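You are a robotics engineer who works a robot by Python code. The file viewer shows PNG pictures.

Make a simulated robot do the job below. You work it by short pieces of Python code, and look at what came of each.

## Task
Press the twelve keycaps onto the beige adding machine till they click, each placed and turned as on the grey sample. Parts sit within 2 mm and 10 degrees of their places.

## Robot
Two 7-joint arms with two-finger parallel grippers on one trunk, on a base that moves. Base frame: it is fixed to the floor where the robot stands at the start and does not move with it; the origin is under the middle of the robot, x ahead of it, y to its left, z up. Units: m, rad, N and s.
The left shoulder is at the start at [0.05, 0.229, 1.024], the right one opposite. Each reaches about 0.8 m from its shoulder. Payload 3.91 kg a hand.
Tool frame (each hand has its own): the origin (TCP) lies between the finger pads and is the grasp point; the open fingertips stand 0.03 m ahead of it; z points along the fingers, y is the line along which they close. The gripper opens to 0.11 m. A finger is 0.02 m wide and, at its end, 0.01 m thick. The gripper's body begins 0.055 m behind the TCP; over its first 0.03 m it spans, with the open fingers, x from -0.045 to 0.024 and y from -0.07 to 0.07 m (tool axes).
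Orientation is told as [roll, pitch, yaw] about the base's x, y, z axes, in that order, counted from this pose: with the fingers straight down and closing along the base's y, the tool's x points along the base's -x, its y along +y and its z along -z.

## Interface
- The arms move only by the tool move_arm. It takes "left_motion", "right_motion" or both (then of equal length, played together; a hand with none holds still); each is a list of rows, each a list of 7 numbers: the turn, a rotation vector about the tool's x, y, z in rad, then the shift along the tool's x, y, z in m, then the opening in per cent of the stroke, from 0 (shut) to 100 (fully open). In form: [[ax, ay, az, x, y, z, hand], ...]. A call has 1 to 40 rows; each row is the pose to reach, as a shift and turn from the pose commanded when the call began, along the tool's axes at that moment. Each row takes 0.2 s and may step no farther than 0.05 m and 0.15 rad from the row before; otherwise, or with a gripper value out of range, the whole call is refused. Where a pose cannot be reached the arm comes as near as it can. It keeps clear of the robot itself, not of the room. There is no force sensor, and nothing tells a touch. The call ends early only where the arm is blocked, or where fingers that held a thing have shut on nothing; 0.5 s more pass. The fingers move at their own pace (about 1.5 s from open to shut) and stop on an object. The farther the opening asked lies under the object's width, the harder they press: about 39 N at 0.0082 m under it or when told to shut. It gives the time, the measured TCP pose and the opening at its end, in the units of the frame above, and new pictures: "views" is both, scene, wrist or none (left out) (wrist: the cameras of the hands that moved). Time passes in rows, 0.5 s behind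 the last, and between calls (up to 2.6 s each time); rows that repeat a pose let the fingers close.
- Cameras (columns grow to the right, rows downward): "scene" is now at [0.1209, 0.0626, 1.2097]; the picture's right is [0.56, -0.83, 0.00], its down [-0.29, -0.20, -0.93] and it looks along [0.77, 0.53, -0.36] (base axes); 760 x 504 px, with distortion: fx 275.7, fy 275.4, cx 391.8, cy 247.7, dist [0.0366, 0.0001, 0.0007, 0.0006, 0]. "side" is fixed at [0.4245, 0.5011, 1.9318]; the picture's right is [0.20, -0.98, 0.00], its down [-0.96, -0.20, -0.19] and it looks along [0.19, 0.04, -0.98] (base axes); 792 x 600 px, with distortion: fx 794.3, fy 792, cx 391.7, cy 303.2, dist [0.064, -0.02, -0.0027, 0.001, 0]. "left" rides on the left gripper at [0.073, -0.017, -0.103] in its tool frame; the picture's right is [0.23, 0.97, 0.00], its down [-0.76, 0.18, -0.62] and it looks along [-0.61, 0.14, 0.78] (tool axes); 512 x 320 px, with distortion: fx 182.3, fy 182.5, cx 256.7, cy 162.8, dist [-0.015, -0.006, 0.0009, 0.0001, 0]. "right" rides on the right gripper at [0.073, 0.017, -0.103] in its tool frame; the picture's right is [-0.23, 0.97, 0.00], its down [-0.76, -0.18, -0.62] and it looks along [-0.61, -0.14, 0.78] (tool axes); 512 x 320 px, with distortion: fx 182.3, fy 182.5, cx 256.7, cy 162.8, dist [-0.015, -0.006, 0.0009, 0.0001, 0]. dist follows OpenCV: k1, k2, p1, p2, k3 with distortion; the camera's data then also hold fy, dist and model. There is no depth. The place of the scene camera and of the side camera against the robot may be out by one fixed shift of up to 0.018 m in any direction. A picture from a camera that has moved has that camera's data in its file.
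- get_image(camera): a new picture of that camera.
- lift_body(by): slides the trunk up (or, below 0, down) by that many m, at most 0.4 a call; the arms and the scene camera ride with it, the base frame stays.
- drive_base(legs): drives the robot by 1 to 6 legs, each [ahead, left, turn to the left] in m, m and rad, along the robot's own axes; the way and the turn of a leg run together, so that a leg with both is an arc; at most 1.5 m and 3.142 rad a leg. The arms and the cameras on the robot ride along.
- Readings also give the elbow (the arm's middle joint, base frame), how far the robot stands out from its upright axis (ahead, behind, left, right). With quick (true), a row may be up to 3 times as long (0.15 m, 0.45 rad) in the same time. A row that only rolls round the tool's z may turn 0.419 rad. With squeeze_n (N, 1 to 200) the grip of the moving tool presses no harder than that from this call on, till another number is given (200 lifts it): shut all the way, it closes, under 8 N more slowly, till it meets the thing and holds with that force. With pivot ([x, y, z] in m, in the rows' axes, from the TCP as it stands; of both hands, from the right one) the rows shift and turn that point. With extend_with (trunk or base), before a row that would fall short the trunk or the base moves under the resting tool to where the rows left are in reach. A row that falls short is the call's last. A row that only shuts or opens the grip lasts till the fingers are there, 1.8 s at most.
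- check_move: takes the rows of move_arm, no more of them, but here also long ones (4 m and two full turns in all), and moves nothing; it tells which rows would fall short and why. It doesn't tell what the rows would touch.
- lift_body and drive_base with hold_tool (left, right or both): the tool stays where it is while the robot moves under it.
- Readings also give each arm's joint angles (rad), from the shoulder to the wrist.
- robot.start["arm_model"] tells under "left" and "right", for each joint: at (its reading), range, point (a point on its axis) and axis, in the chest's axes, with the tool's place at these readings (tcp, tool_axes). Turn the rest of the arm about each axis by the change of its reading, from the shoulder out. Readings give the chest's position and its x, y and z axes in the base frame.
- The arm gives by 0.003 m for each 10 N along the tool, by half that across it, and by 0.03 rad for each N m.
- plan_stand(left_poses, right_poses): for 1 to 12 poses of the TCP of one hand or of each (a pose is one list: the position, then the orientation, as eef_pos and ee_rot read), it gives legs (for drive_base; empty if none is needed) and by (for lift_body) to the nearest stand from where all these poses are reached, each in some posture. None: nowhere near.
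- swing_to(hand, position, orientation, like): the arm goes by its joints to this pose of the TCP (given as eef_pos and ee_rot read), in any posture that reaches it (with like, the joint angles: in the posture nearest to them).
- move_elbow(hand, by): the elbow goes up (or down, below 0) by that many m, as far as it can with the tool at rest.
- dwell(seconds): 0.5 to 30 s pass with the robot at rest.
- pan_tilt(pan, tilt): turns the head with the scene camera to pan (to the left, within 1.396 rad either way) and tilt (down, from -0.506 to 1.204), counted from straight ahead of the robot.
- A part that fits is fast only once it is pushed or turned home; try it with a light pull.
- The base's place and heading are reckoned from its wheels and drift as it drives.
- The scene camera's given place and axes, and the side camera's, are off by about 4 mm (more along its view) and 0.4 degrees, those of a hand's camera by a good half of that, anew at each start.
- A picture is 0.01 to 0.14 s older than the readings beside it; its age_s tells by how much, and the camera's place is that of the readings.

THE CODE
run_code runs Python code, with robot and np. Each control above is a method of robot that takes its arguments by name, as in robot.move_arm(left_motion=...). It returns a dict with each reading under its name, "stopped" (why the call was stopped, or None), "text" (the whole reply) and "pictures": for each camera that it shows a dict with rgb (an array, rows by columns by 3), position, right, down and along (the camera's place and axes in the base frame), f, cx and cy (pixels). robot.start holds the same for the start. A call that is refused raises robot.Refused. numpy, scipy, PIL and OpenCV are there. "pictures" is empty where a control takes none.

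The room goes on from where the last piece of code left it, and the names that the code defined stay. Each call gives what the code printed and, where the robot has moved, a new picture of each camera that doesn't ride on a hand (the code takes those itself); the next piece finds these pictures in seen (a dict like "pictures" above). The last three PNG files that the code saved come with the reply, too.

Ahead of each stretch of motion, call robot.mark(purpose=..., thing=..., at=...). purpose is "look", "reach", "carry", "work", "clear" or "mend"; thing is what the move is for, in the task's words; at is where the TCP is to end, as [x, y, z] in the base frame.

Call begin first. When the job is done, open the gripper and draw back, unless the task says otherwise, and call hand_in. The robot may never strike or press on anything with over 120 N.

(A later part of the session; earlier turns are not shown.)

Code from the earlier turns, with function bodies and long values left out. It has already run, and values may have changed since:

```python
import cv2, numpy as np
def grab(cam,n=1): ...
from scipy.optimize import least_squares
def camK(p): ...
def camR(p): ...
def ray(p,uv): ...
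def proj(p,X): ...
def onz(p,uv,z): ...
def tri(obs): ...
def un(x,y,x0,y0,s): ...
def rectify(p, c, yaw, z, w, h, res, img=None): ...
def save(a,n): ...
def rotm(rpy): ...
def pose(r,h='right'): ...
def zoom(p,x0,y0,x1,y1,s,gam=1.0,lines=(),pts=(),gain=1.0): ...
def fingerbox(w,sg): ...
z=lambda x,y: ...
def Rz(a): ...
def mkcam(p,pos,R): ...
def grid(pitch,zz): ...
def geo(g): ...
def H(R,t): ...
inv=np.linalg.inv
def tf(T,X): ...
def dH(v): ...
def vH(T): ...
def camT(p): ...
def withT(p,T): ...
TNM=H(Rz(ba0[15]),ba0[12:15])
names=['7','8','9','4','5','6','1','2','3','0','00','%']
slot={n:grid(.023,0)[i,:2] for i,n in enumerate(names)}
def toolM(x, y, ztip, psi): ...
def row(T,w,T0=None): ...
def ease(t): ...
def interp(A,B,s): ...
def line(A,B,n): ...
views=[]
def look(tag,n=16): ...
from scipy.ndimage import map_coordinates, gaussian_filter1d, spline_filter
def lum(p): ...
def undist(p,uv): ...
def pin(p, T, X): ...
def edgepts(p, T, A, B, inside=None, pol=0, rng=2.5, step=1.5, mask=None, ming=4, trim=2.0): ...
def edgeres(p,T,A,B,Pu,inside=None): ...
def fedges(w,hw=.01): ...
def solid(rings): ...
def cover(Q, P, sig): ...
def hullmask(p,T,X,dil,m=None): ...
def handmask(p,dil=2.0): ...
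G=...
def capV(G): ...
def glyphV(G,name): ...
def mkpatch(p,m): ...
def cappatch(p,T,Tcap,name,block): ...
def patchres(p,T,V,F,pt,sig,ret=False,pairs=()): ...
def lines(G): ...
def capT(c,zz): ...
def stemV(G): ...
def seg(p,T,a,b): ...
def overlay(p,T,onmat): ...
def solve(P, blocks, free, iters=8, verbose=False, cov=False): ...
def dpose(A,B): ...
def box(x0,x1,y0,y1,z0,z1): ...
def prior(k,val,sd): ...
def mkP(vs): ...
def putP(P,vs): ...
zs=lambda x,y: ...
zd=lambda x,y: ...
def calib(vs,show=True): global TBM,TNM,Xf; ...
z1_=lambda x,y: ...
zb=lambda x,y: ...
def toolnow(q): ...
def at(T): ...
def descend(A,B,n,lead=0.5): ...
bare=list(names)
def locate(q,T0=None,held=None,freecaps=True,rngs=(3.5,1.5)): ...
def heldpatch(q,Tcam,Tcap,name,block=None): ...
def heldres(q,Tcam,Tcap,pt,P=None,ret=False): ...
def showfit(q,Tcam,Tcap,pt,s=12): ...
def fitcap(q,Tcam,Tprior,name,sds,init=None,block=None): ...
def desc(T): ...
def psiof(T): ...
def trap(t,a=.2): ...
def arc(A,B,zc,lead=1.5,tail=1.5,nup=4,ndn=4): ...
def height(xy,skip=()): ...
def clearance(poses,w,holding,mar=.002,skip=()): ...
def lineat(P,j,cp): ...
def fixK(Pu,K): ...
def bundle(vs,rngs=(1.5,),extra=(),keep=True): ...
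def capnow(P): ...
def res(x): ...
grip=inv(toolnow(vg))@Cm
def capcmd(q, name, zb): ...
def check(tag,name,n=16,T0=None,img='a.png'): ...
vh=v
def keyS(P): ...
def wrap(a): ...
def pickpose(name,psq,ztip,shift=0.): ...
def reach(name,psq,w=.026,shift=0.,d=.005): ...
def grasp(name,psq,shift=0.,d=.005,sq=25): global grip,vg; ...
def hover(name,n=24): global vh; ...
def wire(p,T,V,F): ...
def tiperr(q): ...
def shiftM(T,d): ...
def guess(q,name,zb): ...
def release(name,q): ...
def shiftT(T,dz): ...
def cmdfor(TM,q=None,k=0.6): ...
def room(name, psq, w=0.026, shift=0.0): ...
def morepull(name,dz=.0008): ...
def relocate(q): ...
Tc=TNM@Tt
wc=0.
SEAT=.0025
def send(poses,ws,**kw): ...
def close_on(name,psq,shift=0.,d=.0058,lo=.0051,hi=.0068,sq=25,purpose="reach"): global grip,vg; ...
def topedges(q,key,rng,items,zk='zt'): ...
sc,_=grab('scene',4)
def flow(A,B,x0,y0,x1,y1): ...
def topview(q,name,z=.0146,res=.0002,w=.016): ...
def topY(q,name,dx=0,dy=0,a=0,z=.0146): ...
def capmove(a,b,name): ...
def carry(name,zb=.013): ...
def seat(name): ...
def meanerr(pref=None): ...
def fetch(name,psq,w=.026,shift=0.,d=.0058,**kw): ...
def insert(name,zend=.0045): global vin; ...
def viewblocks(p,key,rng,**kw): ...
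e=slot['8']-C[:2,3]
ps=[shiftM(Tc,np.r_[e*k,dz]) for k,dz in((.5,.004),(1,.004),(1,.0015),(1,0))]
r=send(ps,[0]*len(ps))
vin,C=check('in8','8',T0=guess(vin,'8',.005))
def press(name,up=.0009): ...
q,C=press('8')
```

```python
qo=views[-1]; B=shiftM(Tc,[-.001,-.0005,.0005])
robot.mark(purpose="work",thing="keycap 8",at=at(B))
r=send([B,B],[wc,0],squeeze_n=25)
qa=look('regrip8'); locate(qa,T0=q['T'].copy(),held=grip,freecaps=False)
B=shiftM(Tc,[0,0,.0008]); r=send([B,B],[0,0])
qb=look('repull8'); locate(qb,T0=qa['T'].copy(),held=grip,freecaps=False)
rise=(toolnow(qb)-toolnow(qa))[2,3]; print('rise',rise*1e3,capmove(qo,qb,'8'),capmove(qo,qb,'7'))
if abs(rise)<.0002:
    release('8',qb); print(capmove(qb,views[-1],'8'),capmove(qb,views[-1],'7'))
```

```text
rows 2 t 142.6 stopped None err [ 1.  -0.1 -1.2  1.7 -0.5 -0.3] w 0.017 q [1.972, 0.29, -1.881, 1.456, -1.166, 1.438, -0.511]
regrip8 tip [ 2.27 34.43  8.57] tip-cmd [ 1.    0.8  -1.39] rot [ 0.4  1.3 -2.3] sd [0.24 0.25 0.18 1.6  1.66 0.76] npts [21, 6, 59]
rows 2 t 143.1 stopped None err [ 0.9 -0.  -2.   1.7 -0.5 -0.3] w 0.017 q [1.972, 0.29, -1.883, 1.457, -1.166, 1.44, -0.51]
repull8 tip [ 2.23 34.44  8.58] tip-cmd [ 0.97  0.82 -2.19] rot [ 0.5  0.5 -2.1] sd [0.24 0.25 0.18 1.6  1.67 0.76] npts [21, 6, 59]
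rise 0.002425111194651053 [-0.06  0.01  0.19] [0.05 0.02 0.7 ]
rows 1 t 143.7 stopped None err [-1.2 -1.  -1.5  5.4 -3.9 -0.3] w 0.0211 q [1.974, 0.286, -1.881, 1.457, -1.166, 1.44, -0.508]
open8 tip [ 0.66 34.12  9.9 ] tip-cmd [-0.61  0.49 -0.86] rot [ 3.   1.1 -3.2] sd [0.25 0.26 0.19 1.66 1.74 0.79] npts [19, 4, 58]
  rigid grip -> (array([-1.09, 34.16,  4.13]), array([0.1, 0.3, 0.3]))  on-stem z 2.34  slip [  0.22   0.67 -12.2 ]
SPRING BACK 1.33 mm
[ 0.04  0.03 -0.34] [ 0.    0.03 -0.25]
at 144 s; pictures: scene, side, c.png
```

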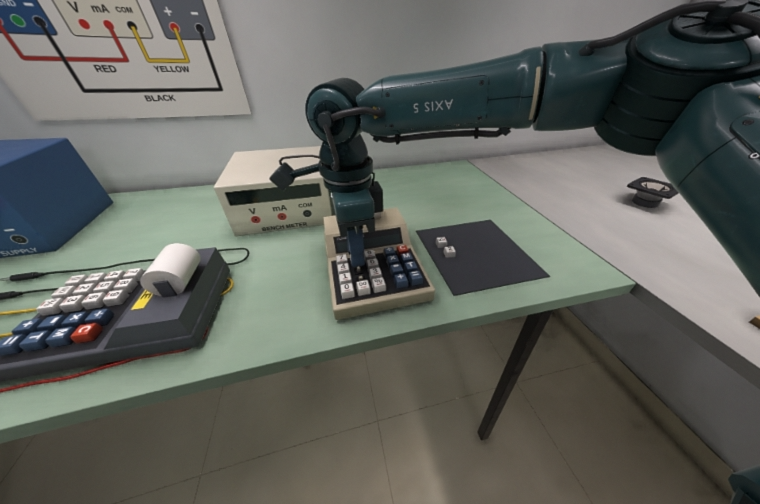

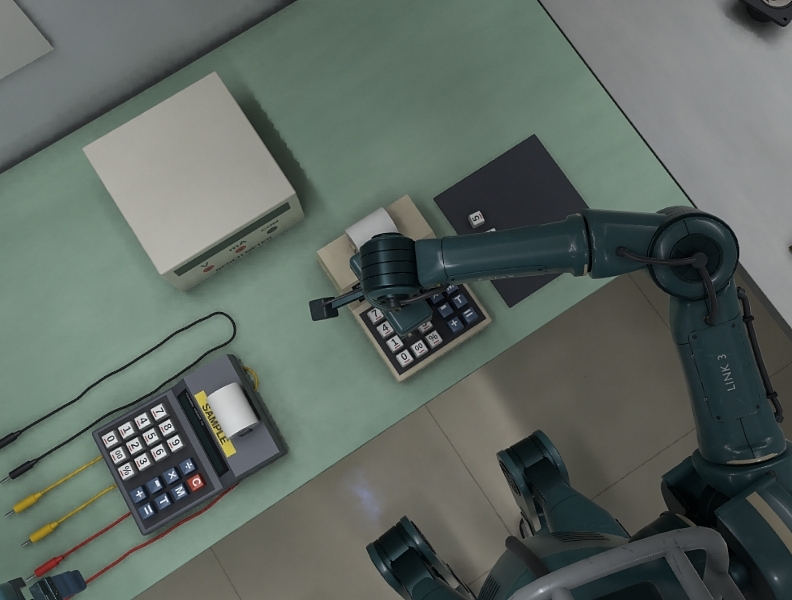

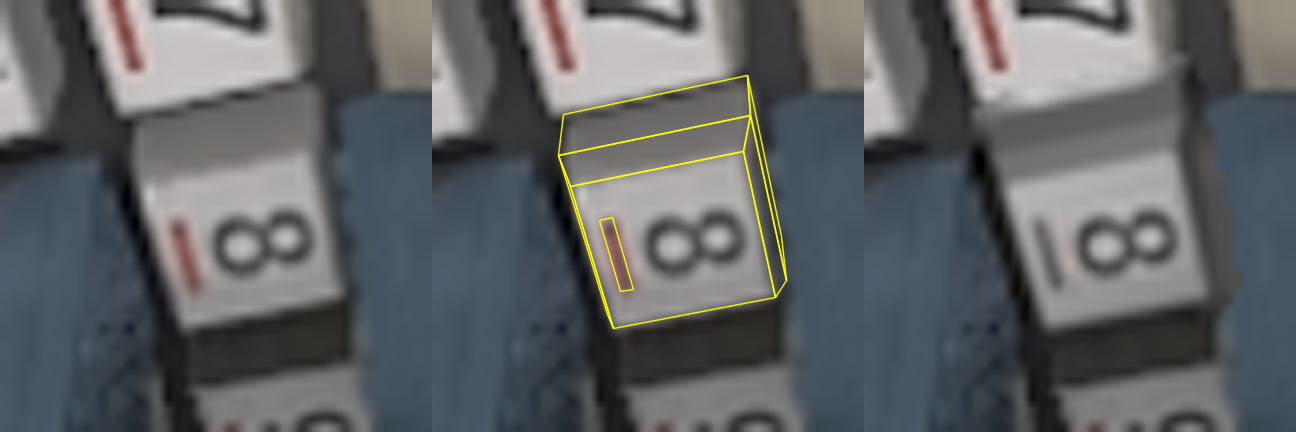

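```python
fetch('5',-90,d=.00525,lo=.00495,hi=.0056); carry('5',.012); hover('5')
```

```text
room [(12.5, '2')]
clear (0.0023, np.float64(0.1)) psi -7.7063814223777065
rows 17 t 147.7 stopped None err [ 0.6  0.8 -0.4  0.5  2.5 -3. ] w 0.0259 q [1.838, 0.663, -1.813, 1.443, -1.353, 1.524, -2.257]
low5 tip [171.46  76.56 -19.35] tip-cmd [ 0.59  0.78 -0.76] rot [-1.2  1.  -3.6] sd [0.08 0.08 0.06 0.48 0.45 0.22] npts [26, 35, 28, 105, 62]
depth 5.93 to go [ 0.14 -0.85  0.68]
rows 2 t 148.6 stopped None err [ 0.6  0.6 -0.2  1.7  0.9 -3. ] w 0.017 q [1.841, 0.665, -1.812, 1.45, -1.353, 1.525, -2.251]
grip5 tip [171.2   75.33 -18.05] tip-cmd [ 0.19  0.41 -0.14] rot [-0.6  1.1 -4.1] sd [0.09 0.08 0.07 0.51 0.51 0.23] npts [27, 35, 30, 105, 83]
cap shift [-0.42 -0.17] grip (array([-0.2 ,  0.04, 37.55]), array([   0.1,   -0.1, -180. ])) 0.46 depth 4.63
clear (0.0052, np.float64(16.0))
rows 16 t 152.3 stopped None err [-1.1  0.3 -1.2  1.7 -0.5  4.4] w 0.017 q [2.007, 0.314, -1.868, 1.546, -1.15, 1.442, -0.433]
hov5 tip [-0.26 11.86 18.91] tip-cmd [-0.22  0.19 -1.32] rot [-1.1  1.3  0.8] sd [0.32 0.3  0.16 1.73 2.17 0.68] npts [48, 5, 58]
cap (array([-0.07, 11.89, 11.36]), array([ 0. , -0.1,  0.1])) slot [ 0.  11.5] slip [0.08 0.01 1.92] chest 0.0
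at 152 s; pictures: scene, side, a.png, b.png
```

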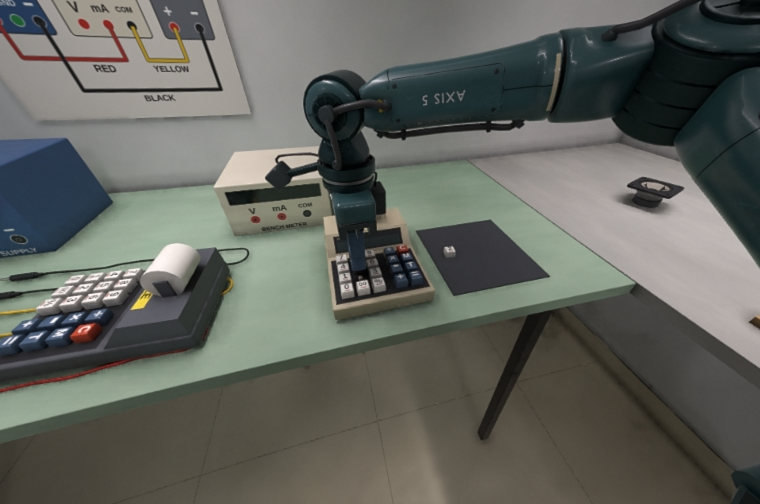

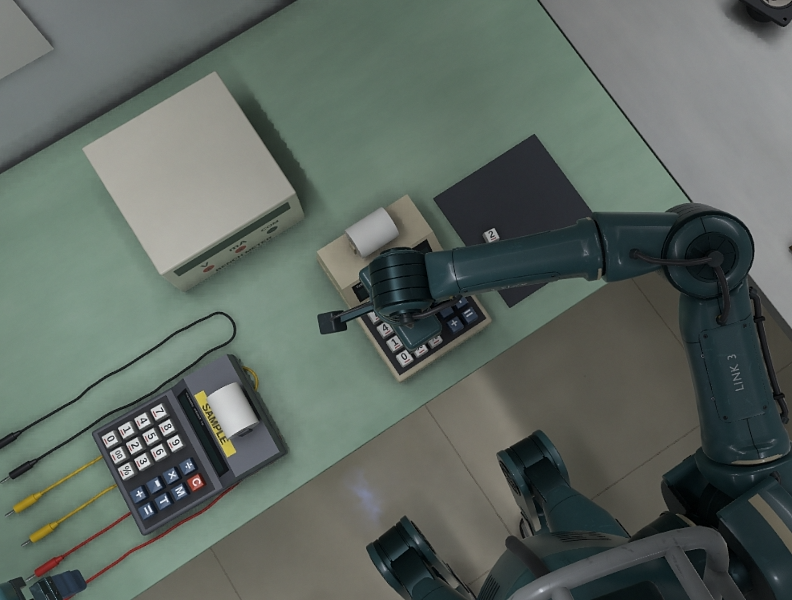

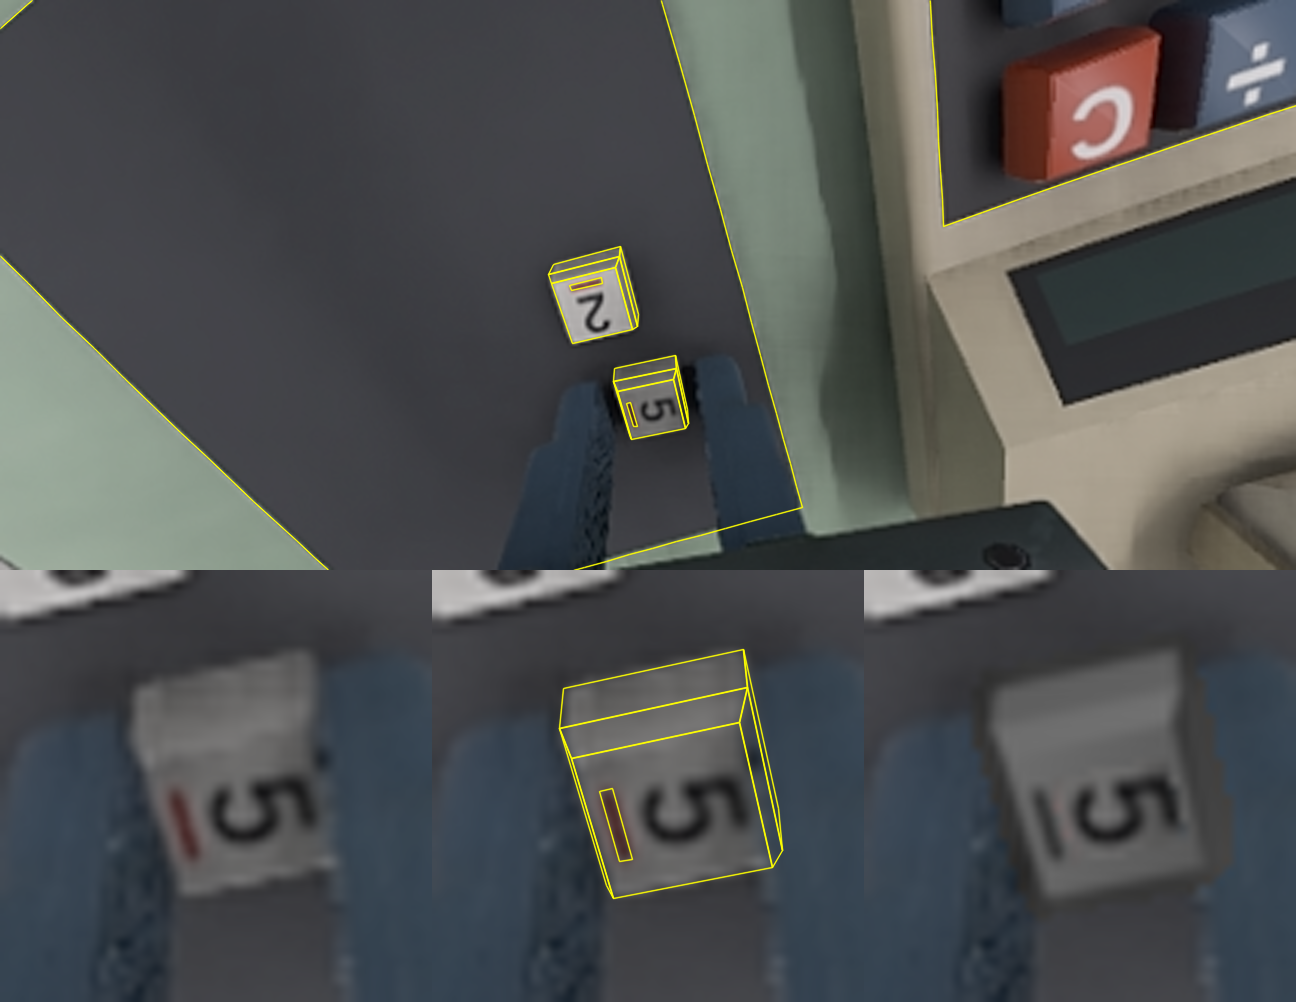

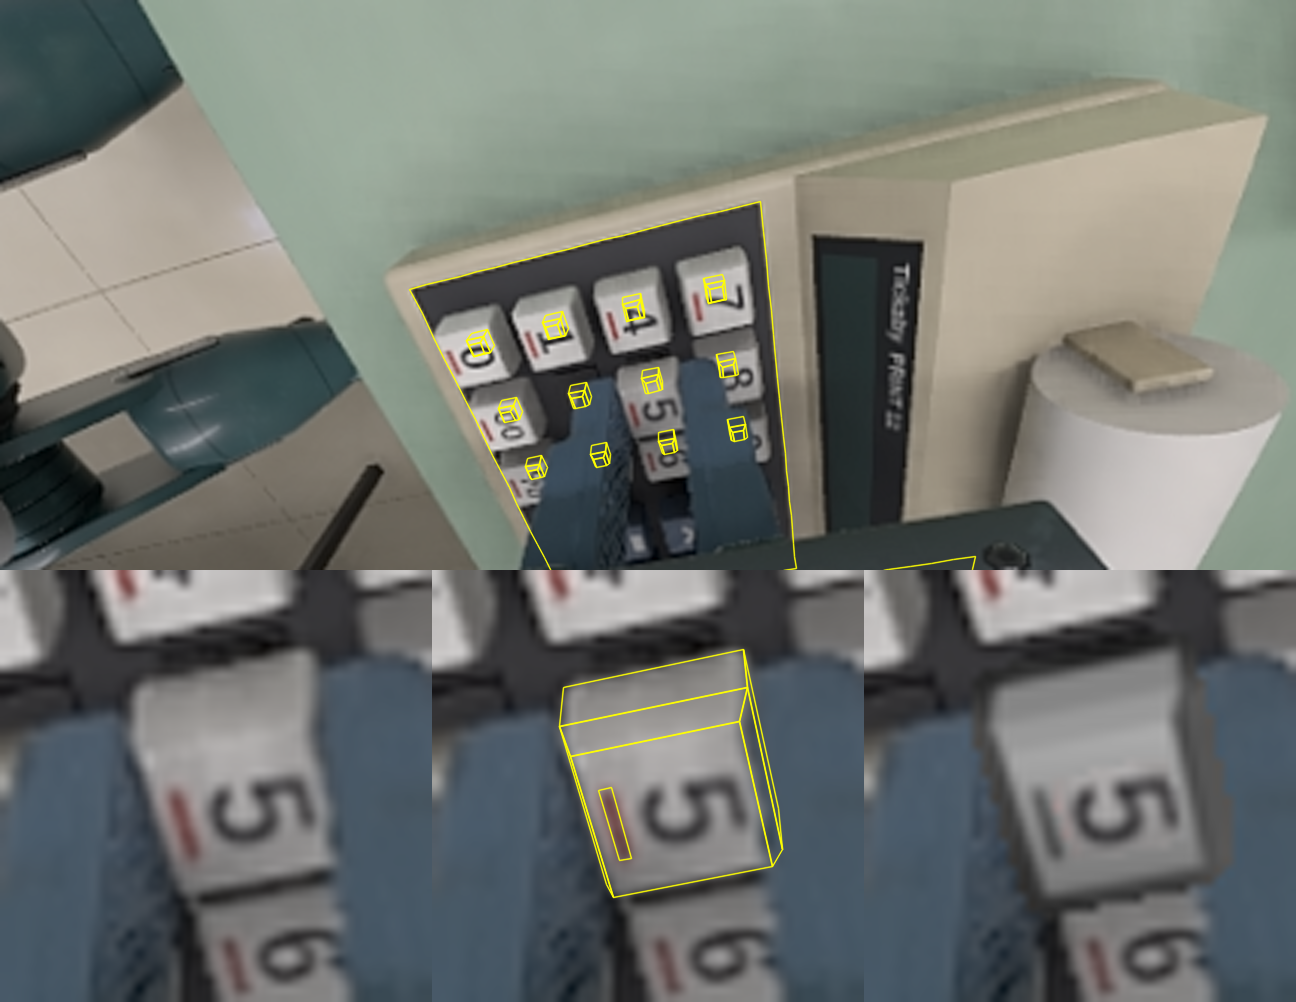

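```python
def setdown(name,tipz=.0146):
    global vin,vdrop
    zb=tipz-(grip[2,3]-.03); z0=(toolnow(vh)@grip)[2,3]; d=0.35*(tiperr(vh)-meanerr())
    ps=[shiftM(capcmd(vh,name,z_),d) for z_ in((z0+zb)/2,zb)]
    robot.mark(purpose="carry",thing="keycap "+name,at=at(ps[-1]))
    r=send(ps,[0]*2); print('chest',r['chest axes'][0][2])
    vin,C=check('set'+name,name,T0=guess(vh,name,zb),img='a.png')
    assert C[2,3]<.0082 and np.abs(C[:2,3]-slot[name]).max()<.0007,'off'
    letgo(name)
def letgo(name):
    global vdrop
    robot.mark(purpose="clear",thing="keycap "+name,at=at(Tc))
    r=send([Tc],[.0215]); vdrop,C=check('drop'+name,name,T0=vin['T'].copy(),img='b.png')
setdown('5')
sc,_=grab('scene',4); save(zoom(sc,325,240,405,305,14,0.7),'c.png')
```

```text
rows 2 t 152.9 stopped None err [-1.1  0.7  1.   1.  -2.6 -0.8] w 0.017 q [2.018, 0.307, -1.887, 1.548, -1.141, 1.424, -0.428]
chest 0.0001
set5 tip [-1.28 12.17 15.84] tip-cmd [-1.29  0.76  0.13] rot [ 0.1  2.9 -4. ] sd [0.3  0.29 0.17 1.69 2.11 0.69] npts [47, 5, 58]
  rigid grip -> (array([-1.1 , 12.21,  8.28]), array([-0.3, -0.1,  0.2]))  on-stem z 5.91  slip [ 0.14 -0.02 -2.97]
Traceback (most recent call last):
  File "code64", line 15, in <module>
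    setdown('5')
    ~~~~~~~^^^^^
  File "code64", line 9, in setdown
    assert C[2,3]<.0082 and np.abs(C[:2,3]-slot[name]).max()<.0007,'off'
           ^^^^^^^^^^^^^^^^^^^^^^^^^^^^^^^^^^^^^^^^^^^^^^^^^^^^^^^
AssertionError: off
at 153 s; pictures: scene, side, a.png
```

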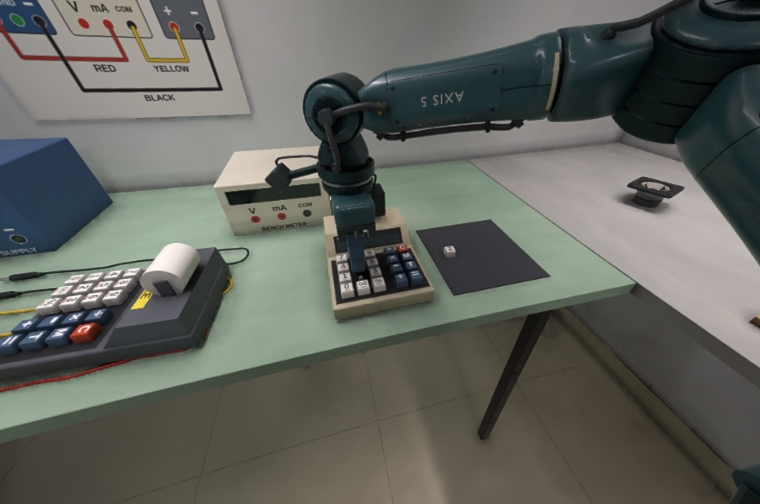

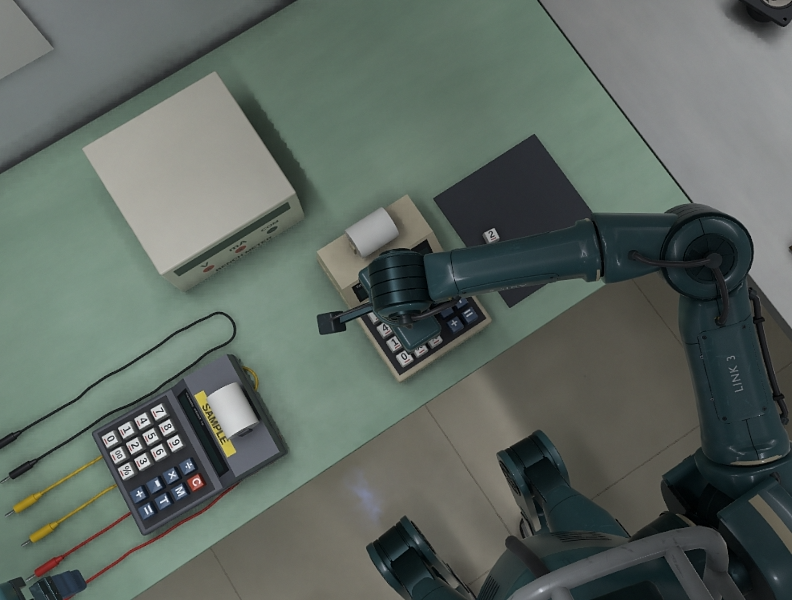

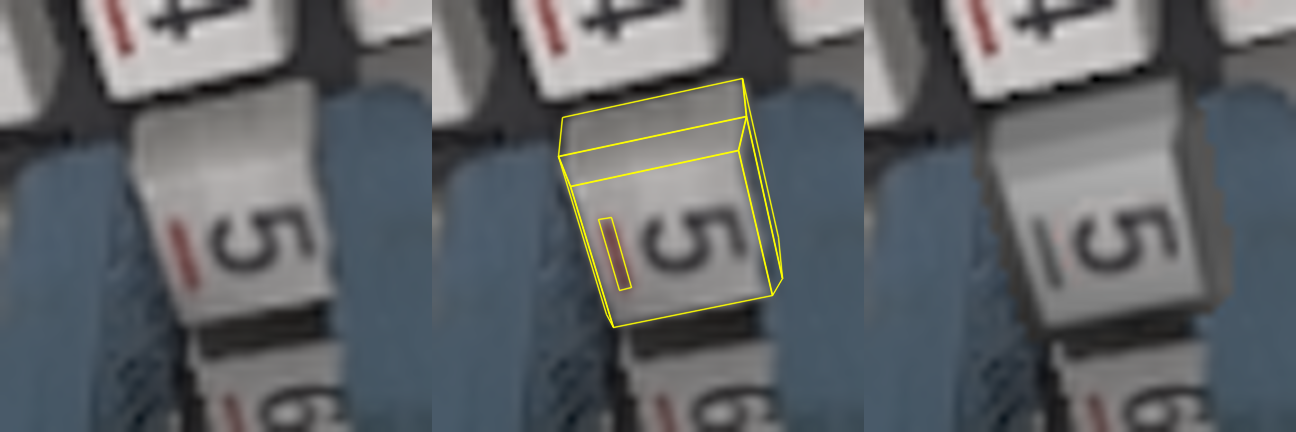

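```python
def trim(name,tipz=.0146):
    global vin
    C=toolnow(vin)@grip; zb=tipz-(grip[2,3]-.03); B=shiftM(Tc,(np.r_[slot[name],zb]-C[:3,3])*[.85,.85,1])
    robot.mark(purpose="carry",thing="keycap "+name,at=at(B))
    r=send([B],[0]); print('chest',r['chest axes'][0][2])
    vin,C=check('set'+name,name,T0=guess(vin,name,zb),img='a.png')
    assert C[2,3]<.0082 and np.abs(C[:2,3]-slot[name]).max()<.0007,'off'
    letgo(name)
trim('5')
sc,_=grab('scene',4); save(zoom(sc,325,240,405,305,14,0.7),'c.png')
```

```text
rows 1 t 153.2 stopped None err [-1.2  1.5  2.1  6.7 -2.6  2.2] w 0.017 q [2.018, 0.312, -1.887, 1.553, -1.145, 1.417, -0.428]
chest 0.0003
set5 tip [-1.18 12.1  15.7 ] tip-cmd [-2.12  1.29  1.23] rot [ 2.9  5.  -3.9] sd [0.31 0.29 0.17 1.69 2.13 0.69] npts [47, 5, 58]
  rigid grip -> (array([-1.01, 12.16,  8.15]), array([-0.3,  0.1,  0.3]))  on-stem z 5.96  slip [ 0.15 -0.04 -1.79]
Traceback (most recent call last):
  File "code65", line 10, in <module>
    trim('5')
    ~~~~^^^^^
  File "code65", line 8, in trim
    assert C[2,3]<.0082 and np.abs(C[:2,3]-slot[name]).max()<.0007,'off'
           ^^^^^^^^^^^^^^^^^^^^^^^^^^^^^^^^^^^^^^^^^^^^^^^^^^^^^^^
AssertionError: off
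at 153 s; pictures: scene, side, a.png
```

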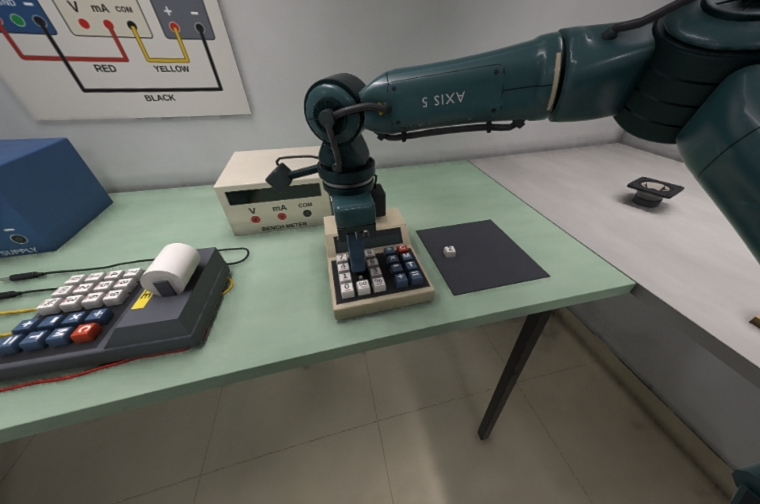

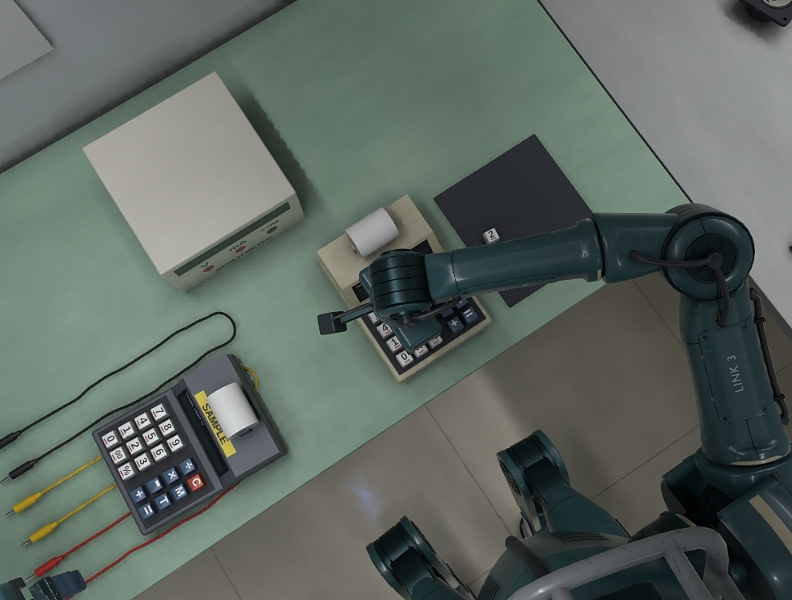

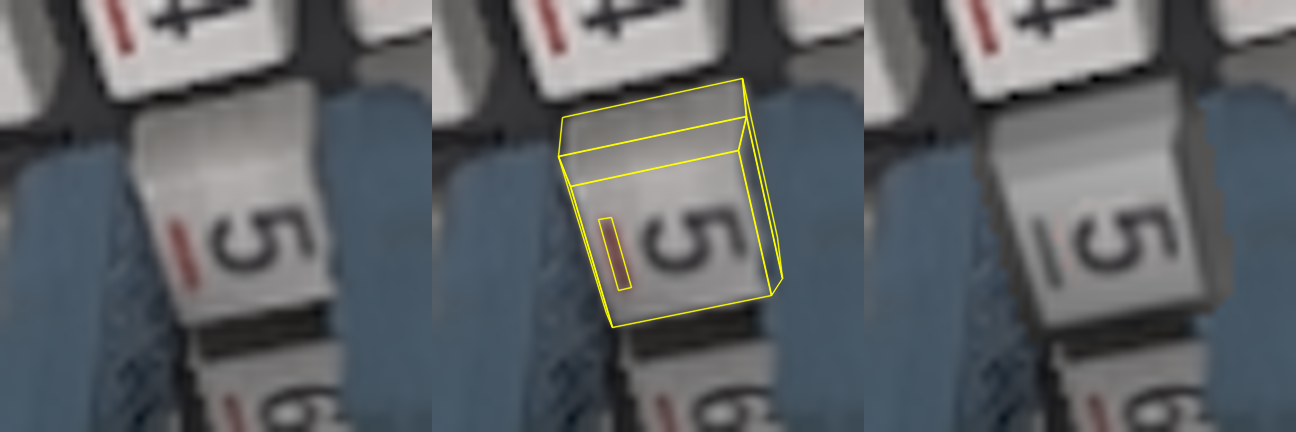

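```python
B=shiftM(Tc,[-.0002,.00015,.0022])
robot.mark(purpose="carry",thing="keycap 5",at=at(B))
r=send([B],[0]); print('chest',r['chest axes'][0][2])
vin,C=check('set5','5',T0=guess(vin,'5',.0084),img='a.png')
if C[2,3]<.0089 and np.abs(C[:2,3]-slot['5']).max()<.0005: letgo('5')
```

```text
rows 1 t 153.8 stopped None err [-0.3 -0.2  0.6  0.3 -3.3 -3.8] w 0.017 q [2.018, 0.314, -1.887, 1.553, -1.141, 1.426, -0.428]
chest 0.0001
set5 tip [ 1.19 11.24 15.9 ] tip-cmd [ 0.44  0.29 -0.77] rot [-0.2  0.5 -4.8] sd [0.3  0.28 0.15 1.64 2.08 0.65] npts [49, 5, 59]
  rigid grip -> (array([ 1.39, 11.28,  8.35]), array([-0.3, -0.1,  0.1]))  on-stem z 10.37  slip [ 0.13 -0.03 -0.28]
at 154 s; pictures: scene, side, a.png
```

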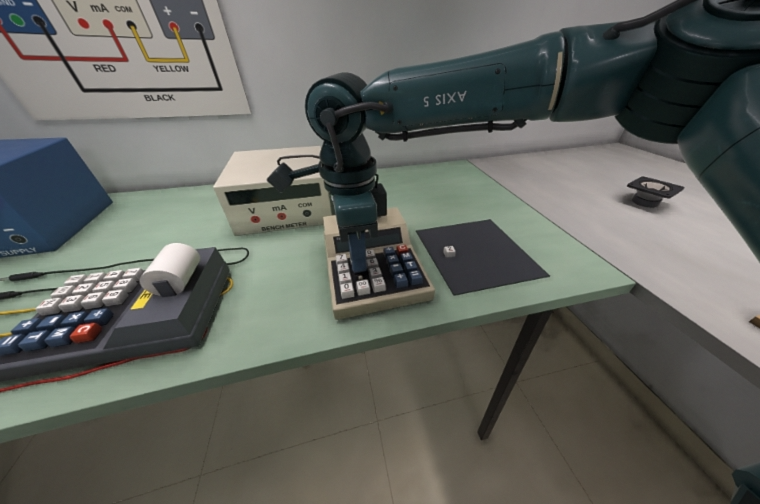

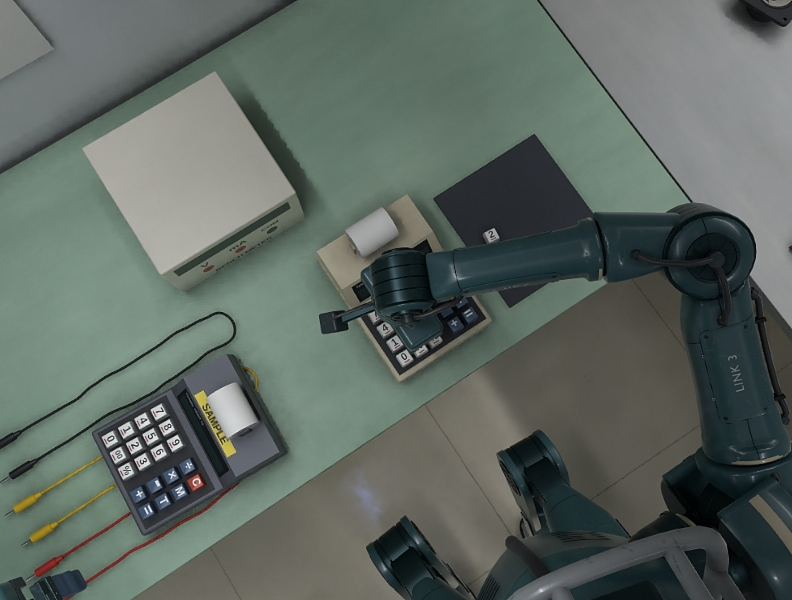

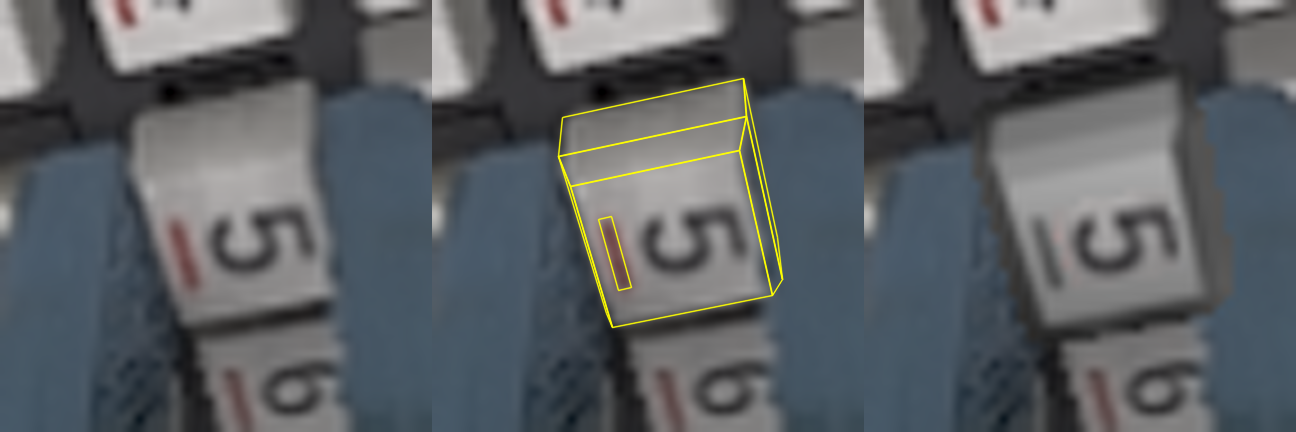

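```python
B=shiftM(Tc,[-.0013,.0002,.0003])
robot.mark(purpose="carry",thing="keycap 5",at=at(B))
r=send([B],[0]); print('chest',r['chest axes'][0][2])
vin,C=check('set5','5',T0=guess(vin,'5',.0084),img='a.png')
if C[2,3]<.0089 and np.abs(C[:2,3]-slot['5']).max()<.0005: letgo('5')
sc,_=grab('scene',4); save(zoom(sc,325,240,405,305,14,0.7),'c.png')
```

```text
rows 1 t 154.4 stopped None err [-0.6 -0.5 -0.3 -1.1 -4.7 -3.8] w 0.017 q [2.018, 0.311, -1.887, 1.55, -1.141, 1.426, -0.428]
chest 0.0
set5 tip [ 0.07 11.7  15.93] tip-cmd [ 0.63  0.54 -1.04] rot [-0.4  1.1 -5.7] sd [0.3  0.28 0.16 1.66 2.11 0.67] npts [48, 5, 59]
  rigid grip -> (array([ 0.27, 11.73,  8.38]), array([-0.4, -0.1,  0.1]))  on-stem z 8.38  slip [ 0.18 -0.02 -1.95]
rows 1 t 154.9 stopped None err [-0.7 -0.4 -0.3 -1.1 -4.7 -3.8] w 0.021 q [2.018, 0.311, -1.887, 1.55, -1.141, 1.426, -0.428]
drop5 tip [-0.16 11.78 16.  ] tip-cmd [ 0.39  0.63 -0.97] rot [-2.2 -0.7 -6.2] sd [0.28 0.29 0.16 1.71 1.95 0.73] npts [42, 6, 59]
  rigid grip -> (array([ 0.04, 11.81,  8.45]), array([-0.4, -0.2, -0. ]))  on-stem z 8.58  slip [-0.59 -0.16  0.39]
at 155 s; pictures: scene, side, a.png, b.png, c.png
```

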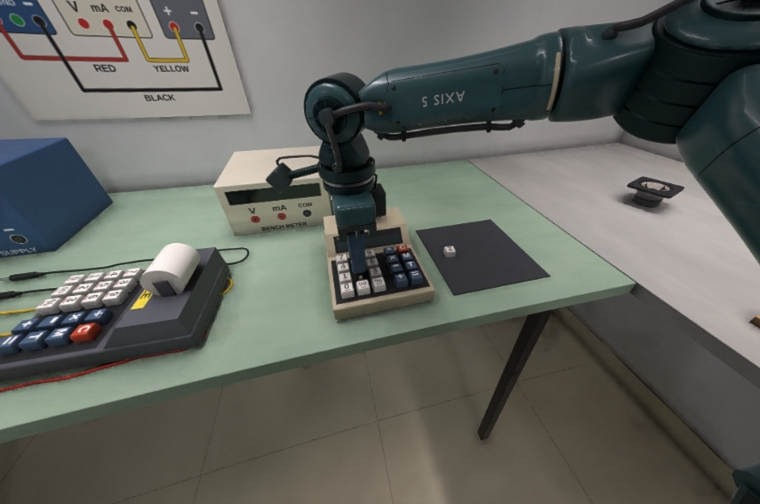

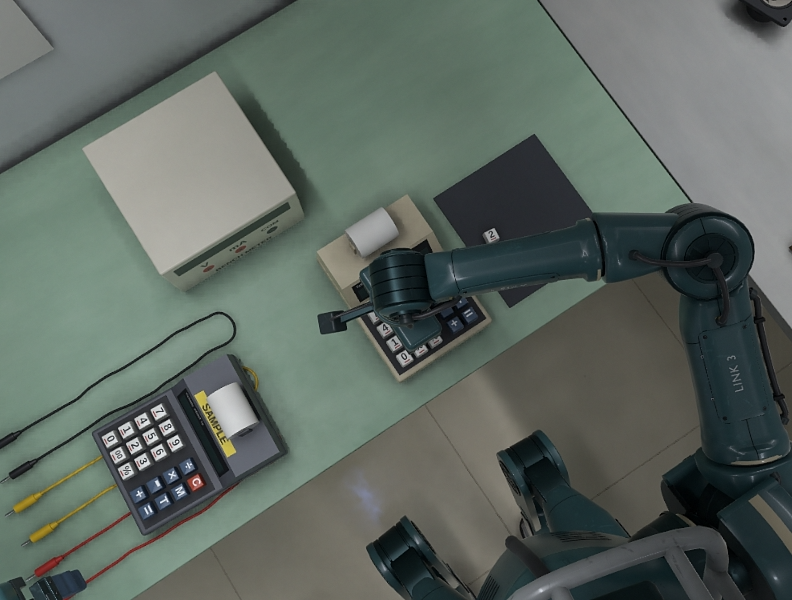

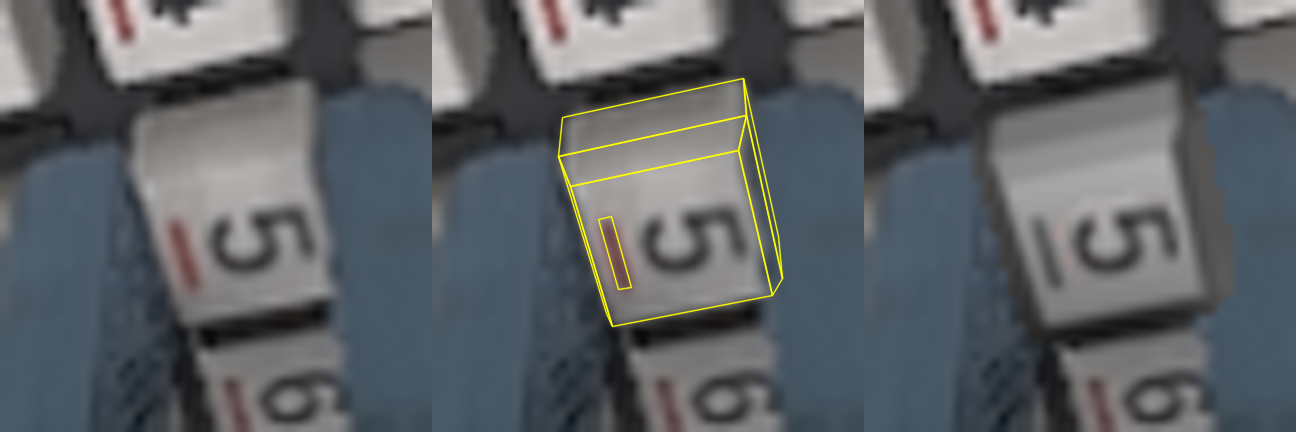

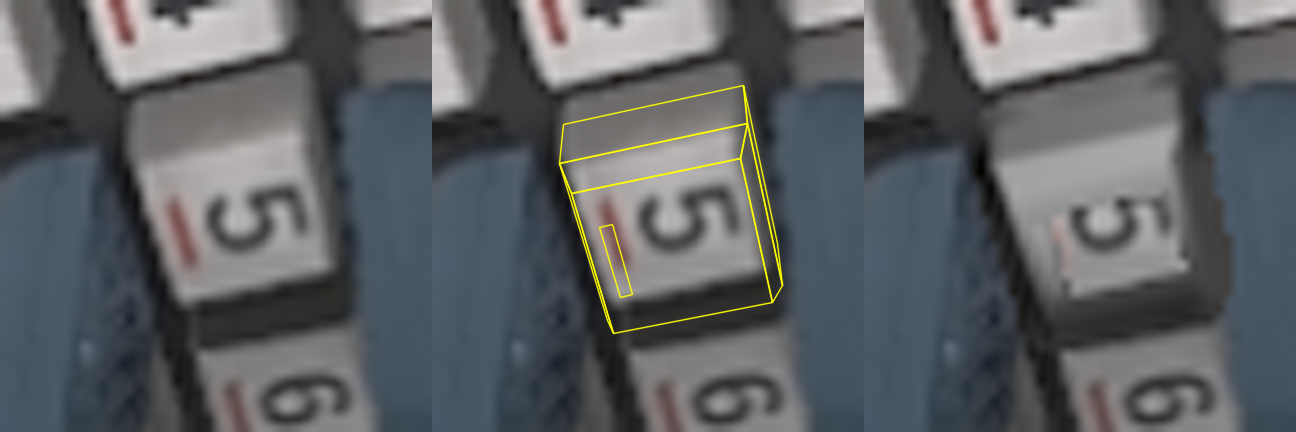

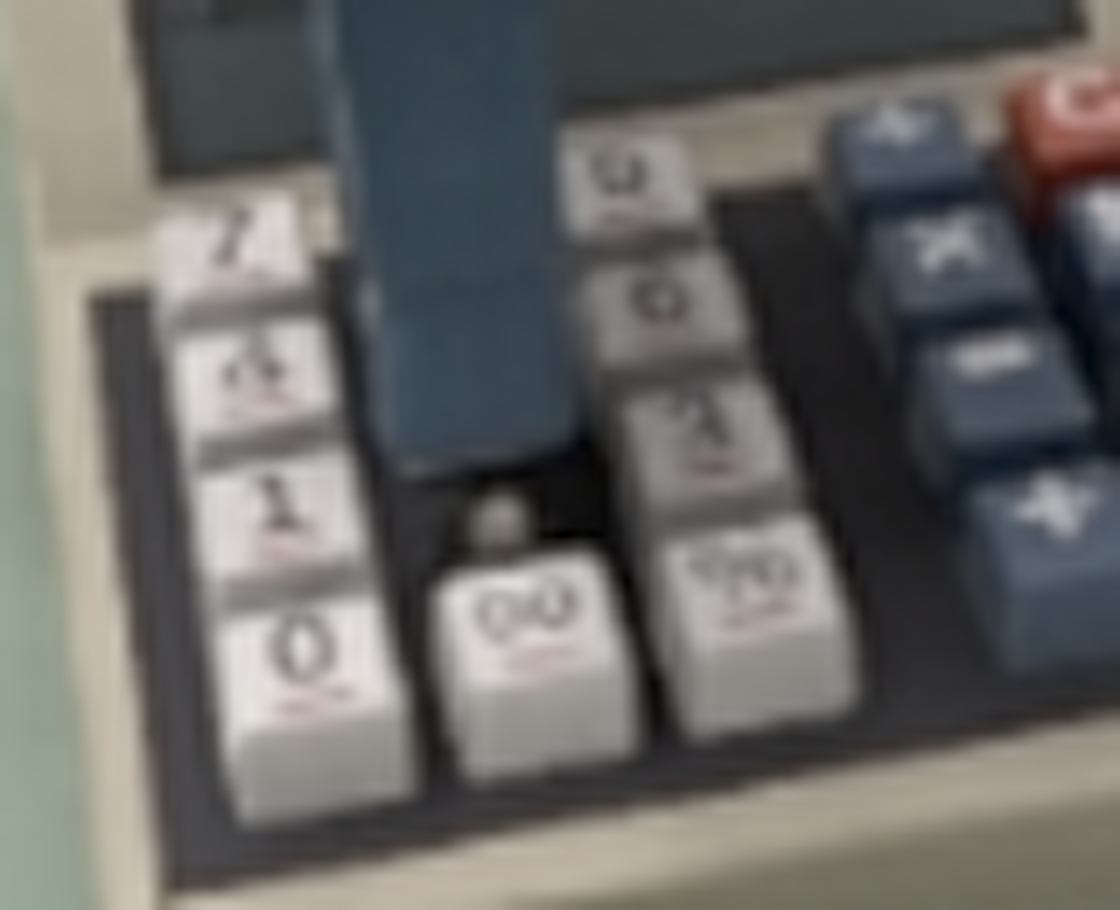

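```python
def topS(q,C):
    u,v_=np.meshgrid(np.arange(-5.4,5.41,.4)*1e-3,np.arange(-6.6,6.41,.4)*1e-3)
    uv=proj(withT(q,q['T']),tf(C,np.c_[u.ravel(),v_.ravel(),np.full(u.size,G['ch'])])); lum(q)
    return map_coordinates(q['Ys'],[uv[:,1],uv[:,0]],order=3,prefilter=False),u.ravel()*100,v_.ravel()*100
def where(qref,Cref,q,name,z0=SEAT):
    # the cap's apparent shift from its place (mm, mm, deg), its base taken at height z0
    t,u,v_=topS(qref,Cref)
    def f(x):
        y=topS(q,capT([slot[name][0]+x[0]*1e-3,slot[name][1]+x[1]*1e-3,np.radians(x[2])],z0))[0]; A=np.c_[y,y*u,y*v_,np.ones(len(y))]
        return A@np.linalg.lstsq(A,t,rcond=None)[0]-t
    return np.round(min((least_squares(f,[a,.01,.01]) for a in(-.5,.01,.7,1.5)),key=lambda s:s.cost).x,2)
Cref=toolnow(vin)@grip
for z0 in(.0025,.003,.0035,.004,.005): print(z0,where(vin,Cref,vdrop,'5',z0))
print('controls',[capmove(vin,vdrop,k) for k in('4','6','1','7')])
```

```text
0.0025 [ 1.03 -0.25  0.71]
0.003 [ 0.75 -0.18  0.62]
0.0035 [ 0.47 -0.11  0.52]
0.004 [ 0.19 -0.04  0.42]
0.005 [-0.37  0.09  0.21]
controls [array([-0.02,  0.04, -0.05]), array([ 0.08, -0.06,  0.78]), array([-0.01,  0.02, -0.21]), array([-0.04,  0.03, -0.44])]
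at 155 s; pictures: none, as the robot has not moved
```

```python
def tippress(name,w_after=.026):
    ps_=psiof(Tc); me=meanerr(); P_=lambda z_:shiftM(TNM@toolM(*slot[name],z_*1e-3,ps_),-me)
    robot.mark(purpose="work",thing="keycap "+name,at=at(P_(15.7)))
    r=send([P_(z_) for z_ in(22.5,22.5,18,13,9.3,9.3,16,23,25)],[wc,0,0,0,0,0,0,0,w_after])
    q=look('done'+name,24); locate(q,held=None,freecaps=False,rngs=(4,2.5,1.5)); return q
q5=tippress('5')
print(where(vin,Cref,q5,'5'),'controls',[capmove(vin,q5,k) for k in('4','6','1','7')])
save(zoom(q5,150,50,330,180,7,.8),'a.png')
```

```text
rows 9 t 157.8 stopped None err [-0.2 -0.7 -1.1  1.7 -3.3 -3.8] w 0.026 q [2.025, 0.314, -1.873, 1.545, -1.138, 1.44, -0.429]
done5 tip [-1.91 10.42 30.42] tip-cmd [-2.08 -1.28  4.71] rot [ 15.1 -10.7  -4.7] sd [0.45 0.56 0.29 3.15 2.82 1.06] npts [32, 54]
[2.11 1.63 0.  ] controls [array([ 0.7 , -2.12, -0.4 ]), array([ 0.71, -0.83,  4.4 ]), array([0.61, 0.03, 2.51]), array([ 0.78, -0.98, -0.97])]
at 158 s; pictures: scene, side, a.png
```

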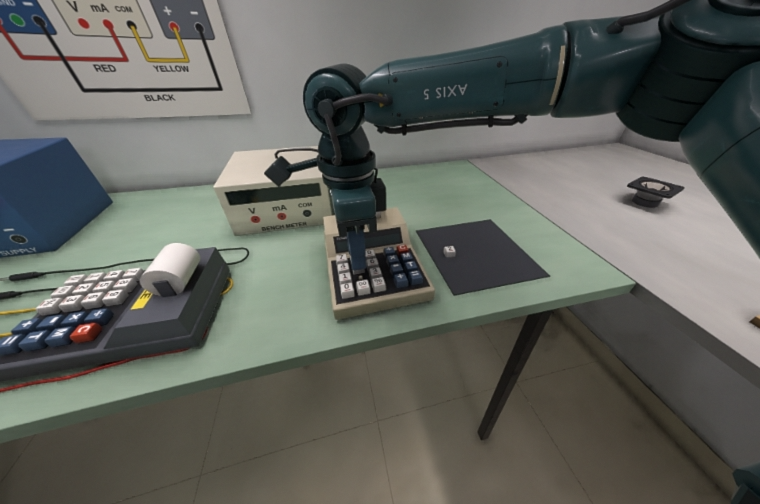

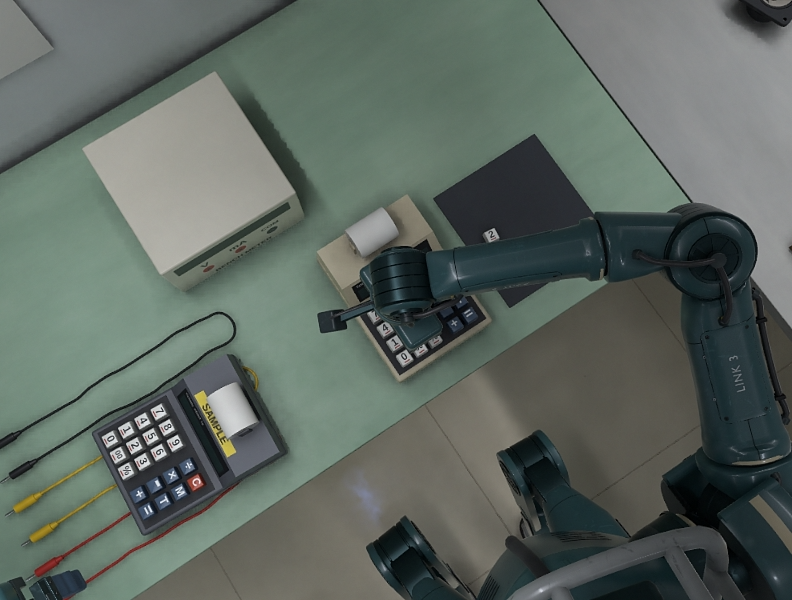

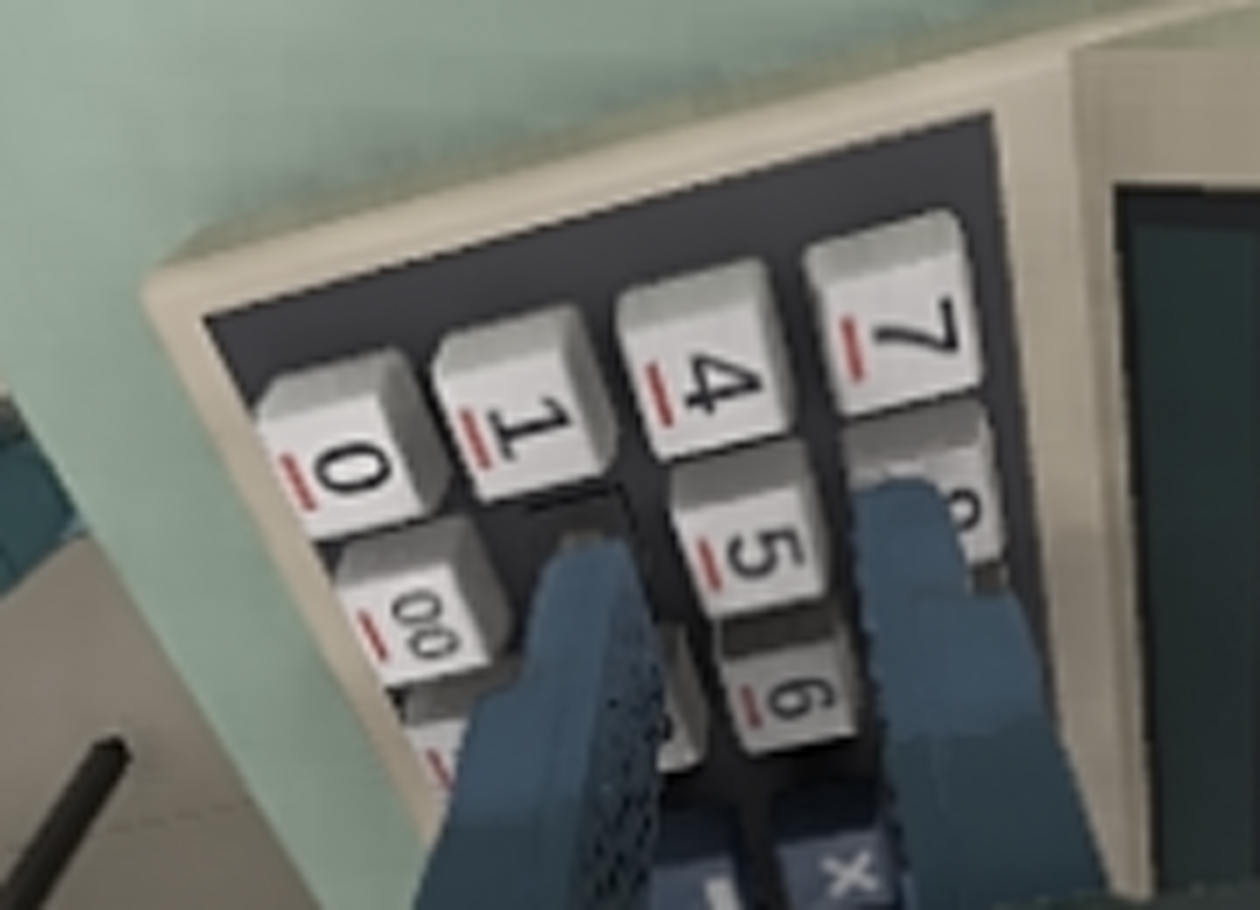

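```python
def follow(q,qprev): return inv(TNM)@q['Tc']@inv(qprev['Tc'])@TNM@qprev['T']
locate(q5,T0=follow(q5,vdrop),held=None,freecaps=False,rngs=(1.5,1.5,1.5))
print(where(vin,Cref,q5,'5'),'controls',[capmove(vin,q5,k) for k in('4','6','1','7')])
print('5 from drop to pressed',capmove(vdrop,q5,'5'),[capmove(vdrop,q5,k) for k in('4','6')])
V,F=capV(G);L=[]
for k in names:
    if k!='2': L+=wire(q5,q5['T'],V+np.r_[slot[k],SEAT],F[[0,9]])
save(zoom(q5,150,50,330,180,7,.8,L+[seg(q5,q5['T'],a,b) for a,b,i in lines(G)[:4]]),'a.png')
```

```text
done5 tip [-0.12 11.92 23.71] tip-cmd [-0.29  0.23 -2.  ] rot [-0.9  1.2 -6.9] sd [0.29 0.36 0.17 2.02 1.93 0.84] npts [32, 5, 56]
[ 0.11 -0.01  0.33] controls [array([-0.05,  0.06, -0.34]), array([ 0.09, -0.06,  2.24]), array([-0.03,  0.04,  0.11]), array([-0.04,  0.04, -0.15])]
5 from drop to pressed [-0.94  0.24 -0.5 ] [array([-0.04,  0.02, -0.19]), array([-0.03,  0.01,  0.98])]
at 158 s; pictures: a.png
```

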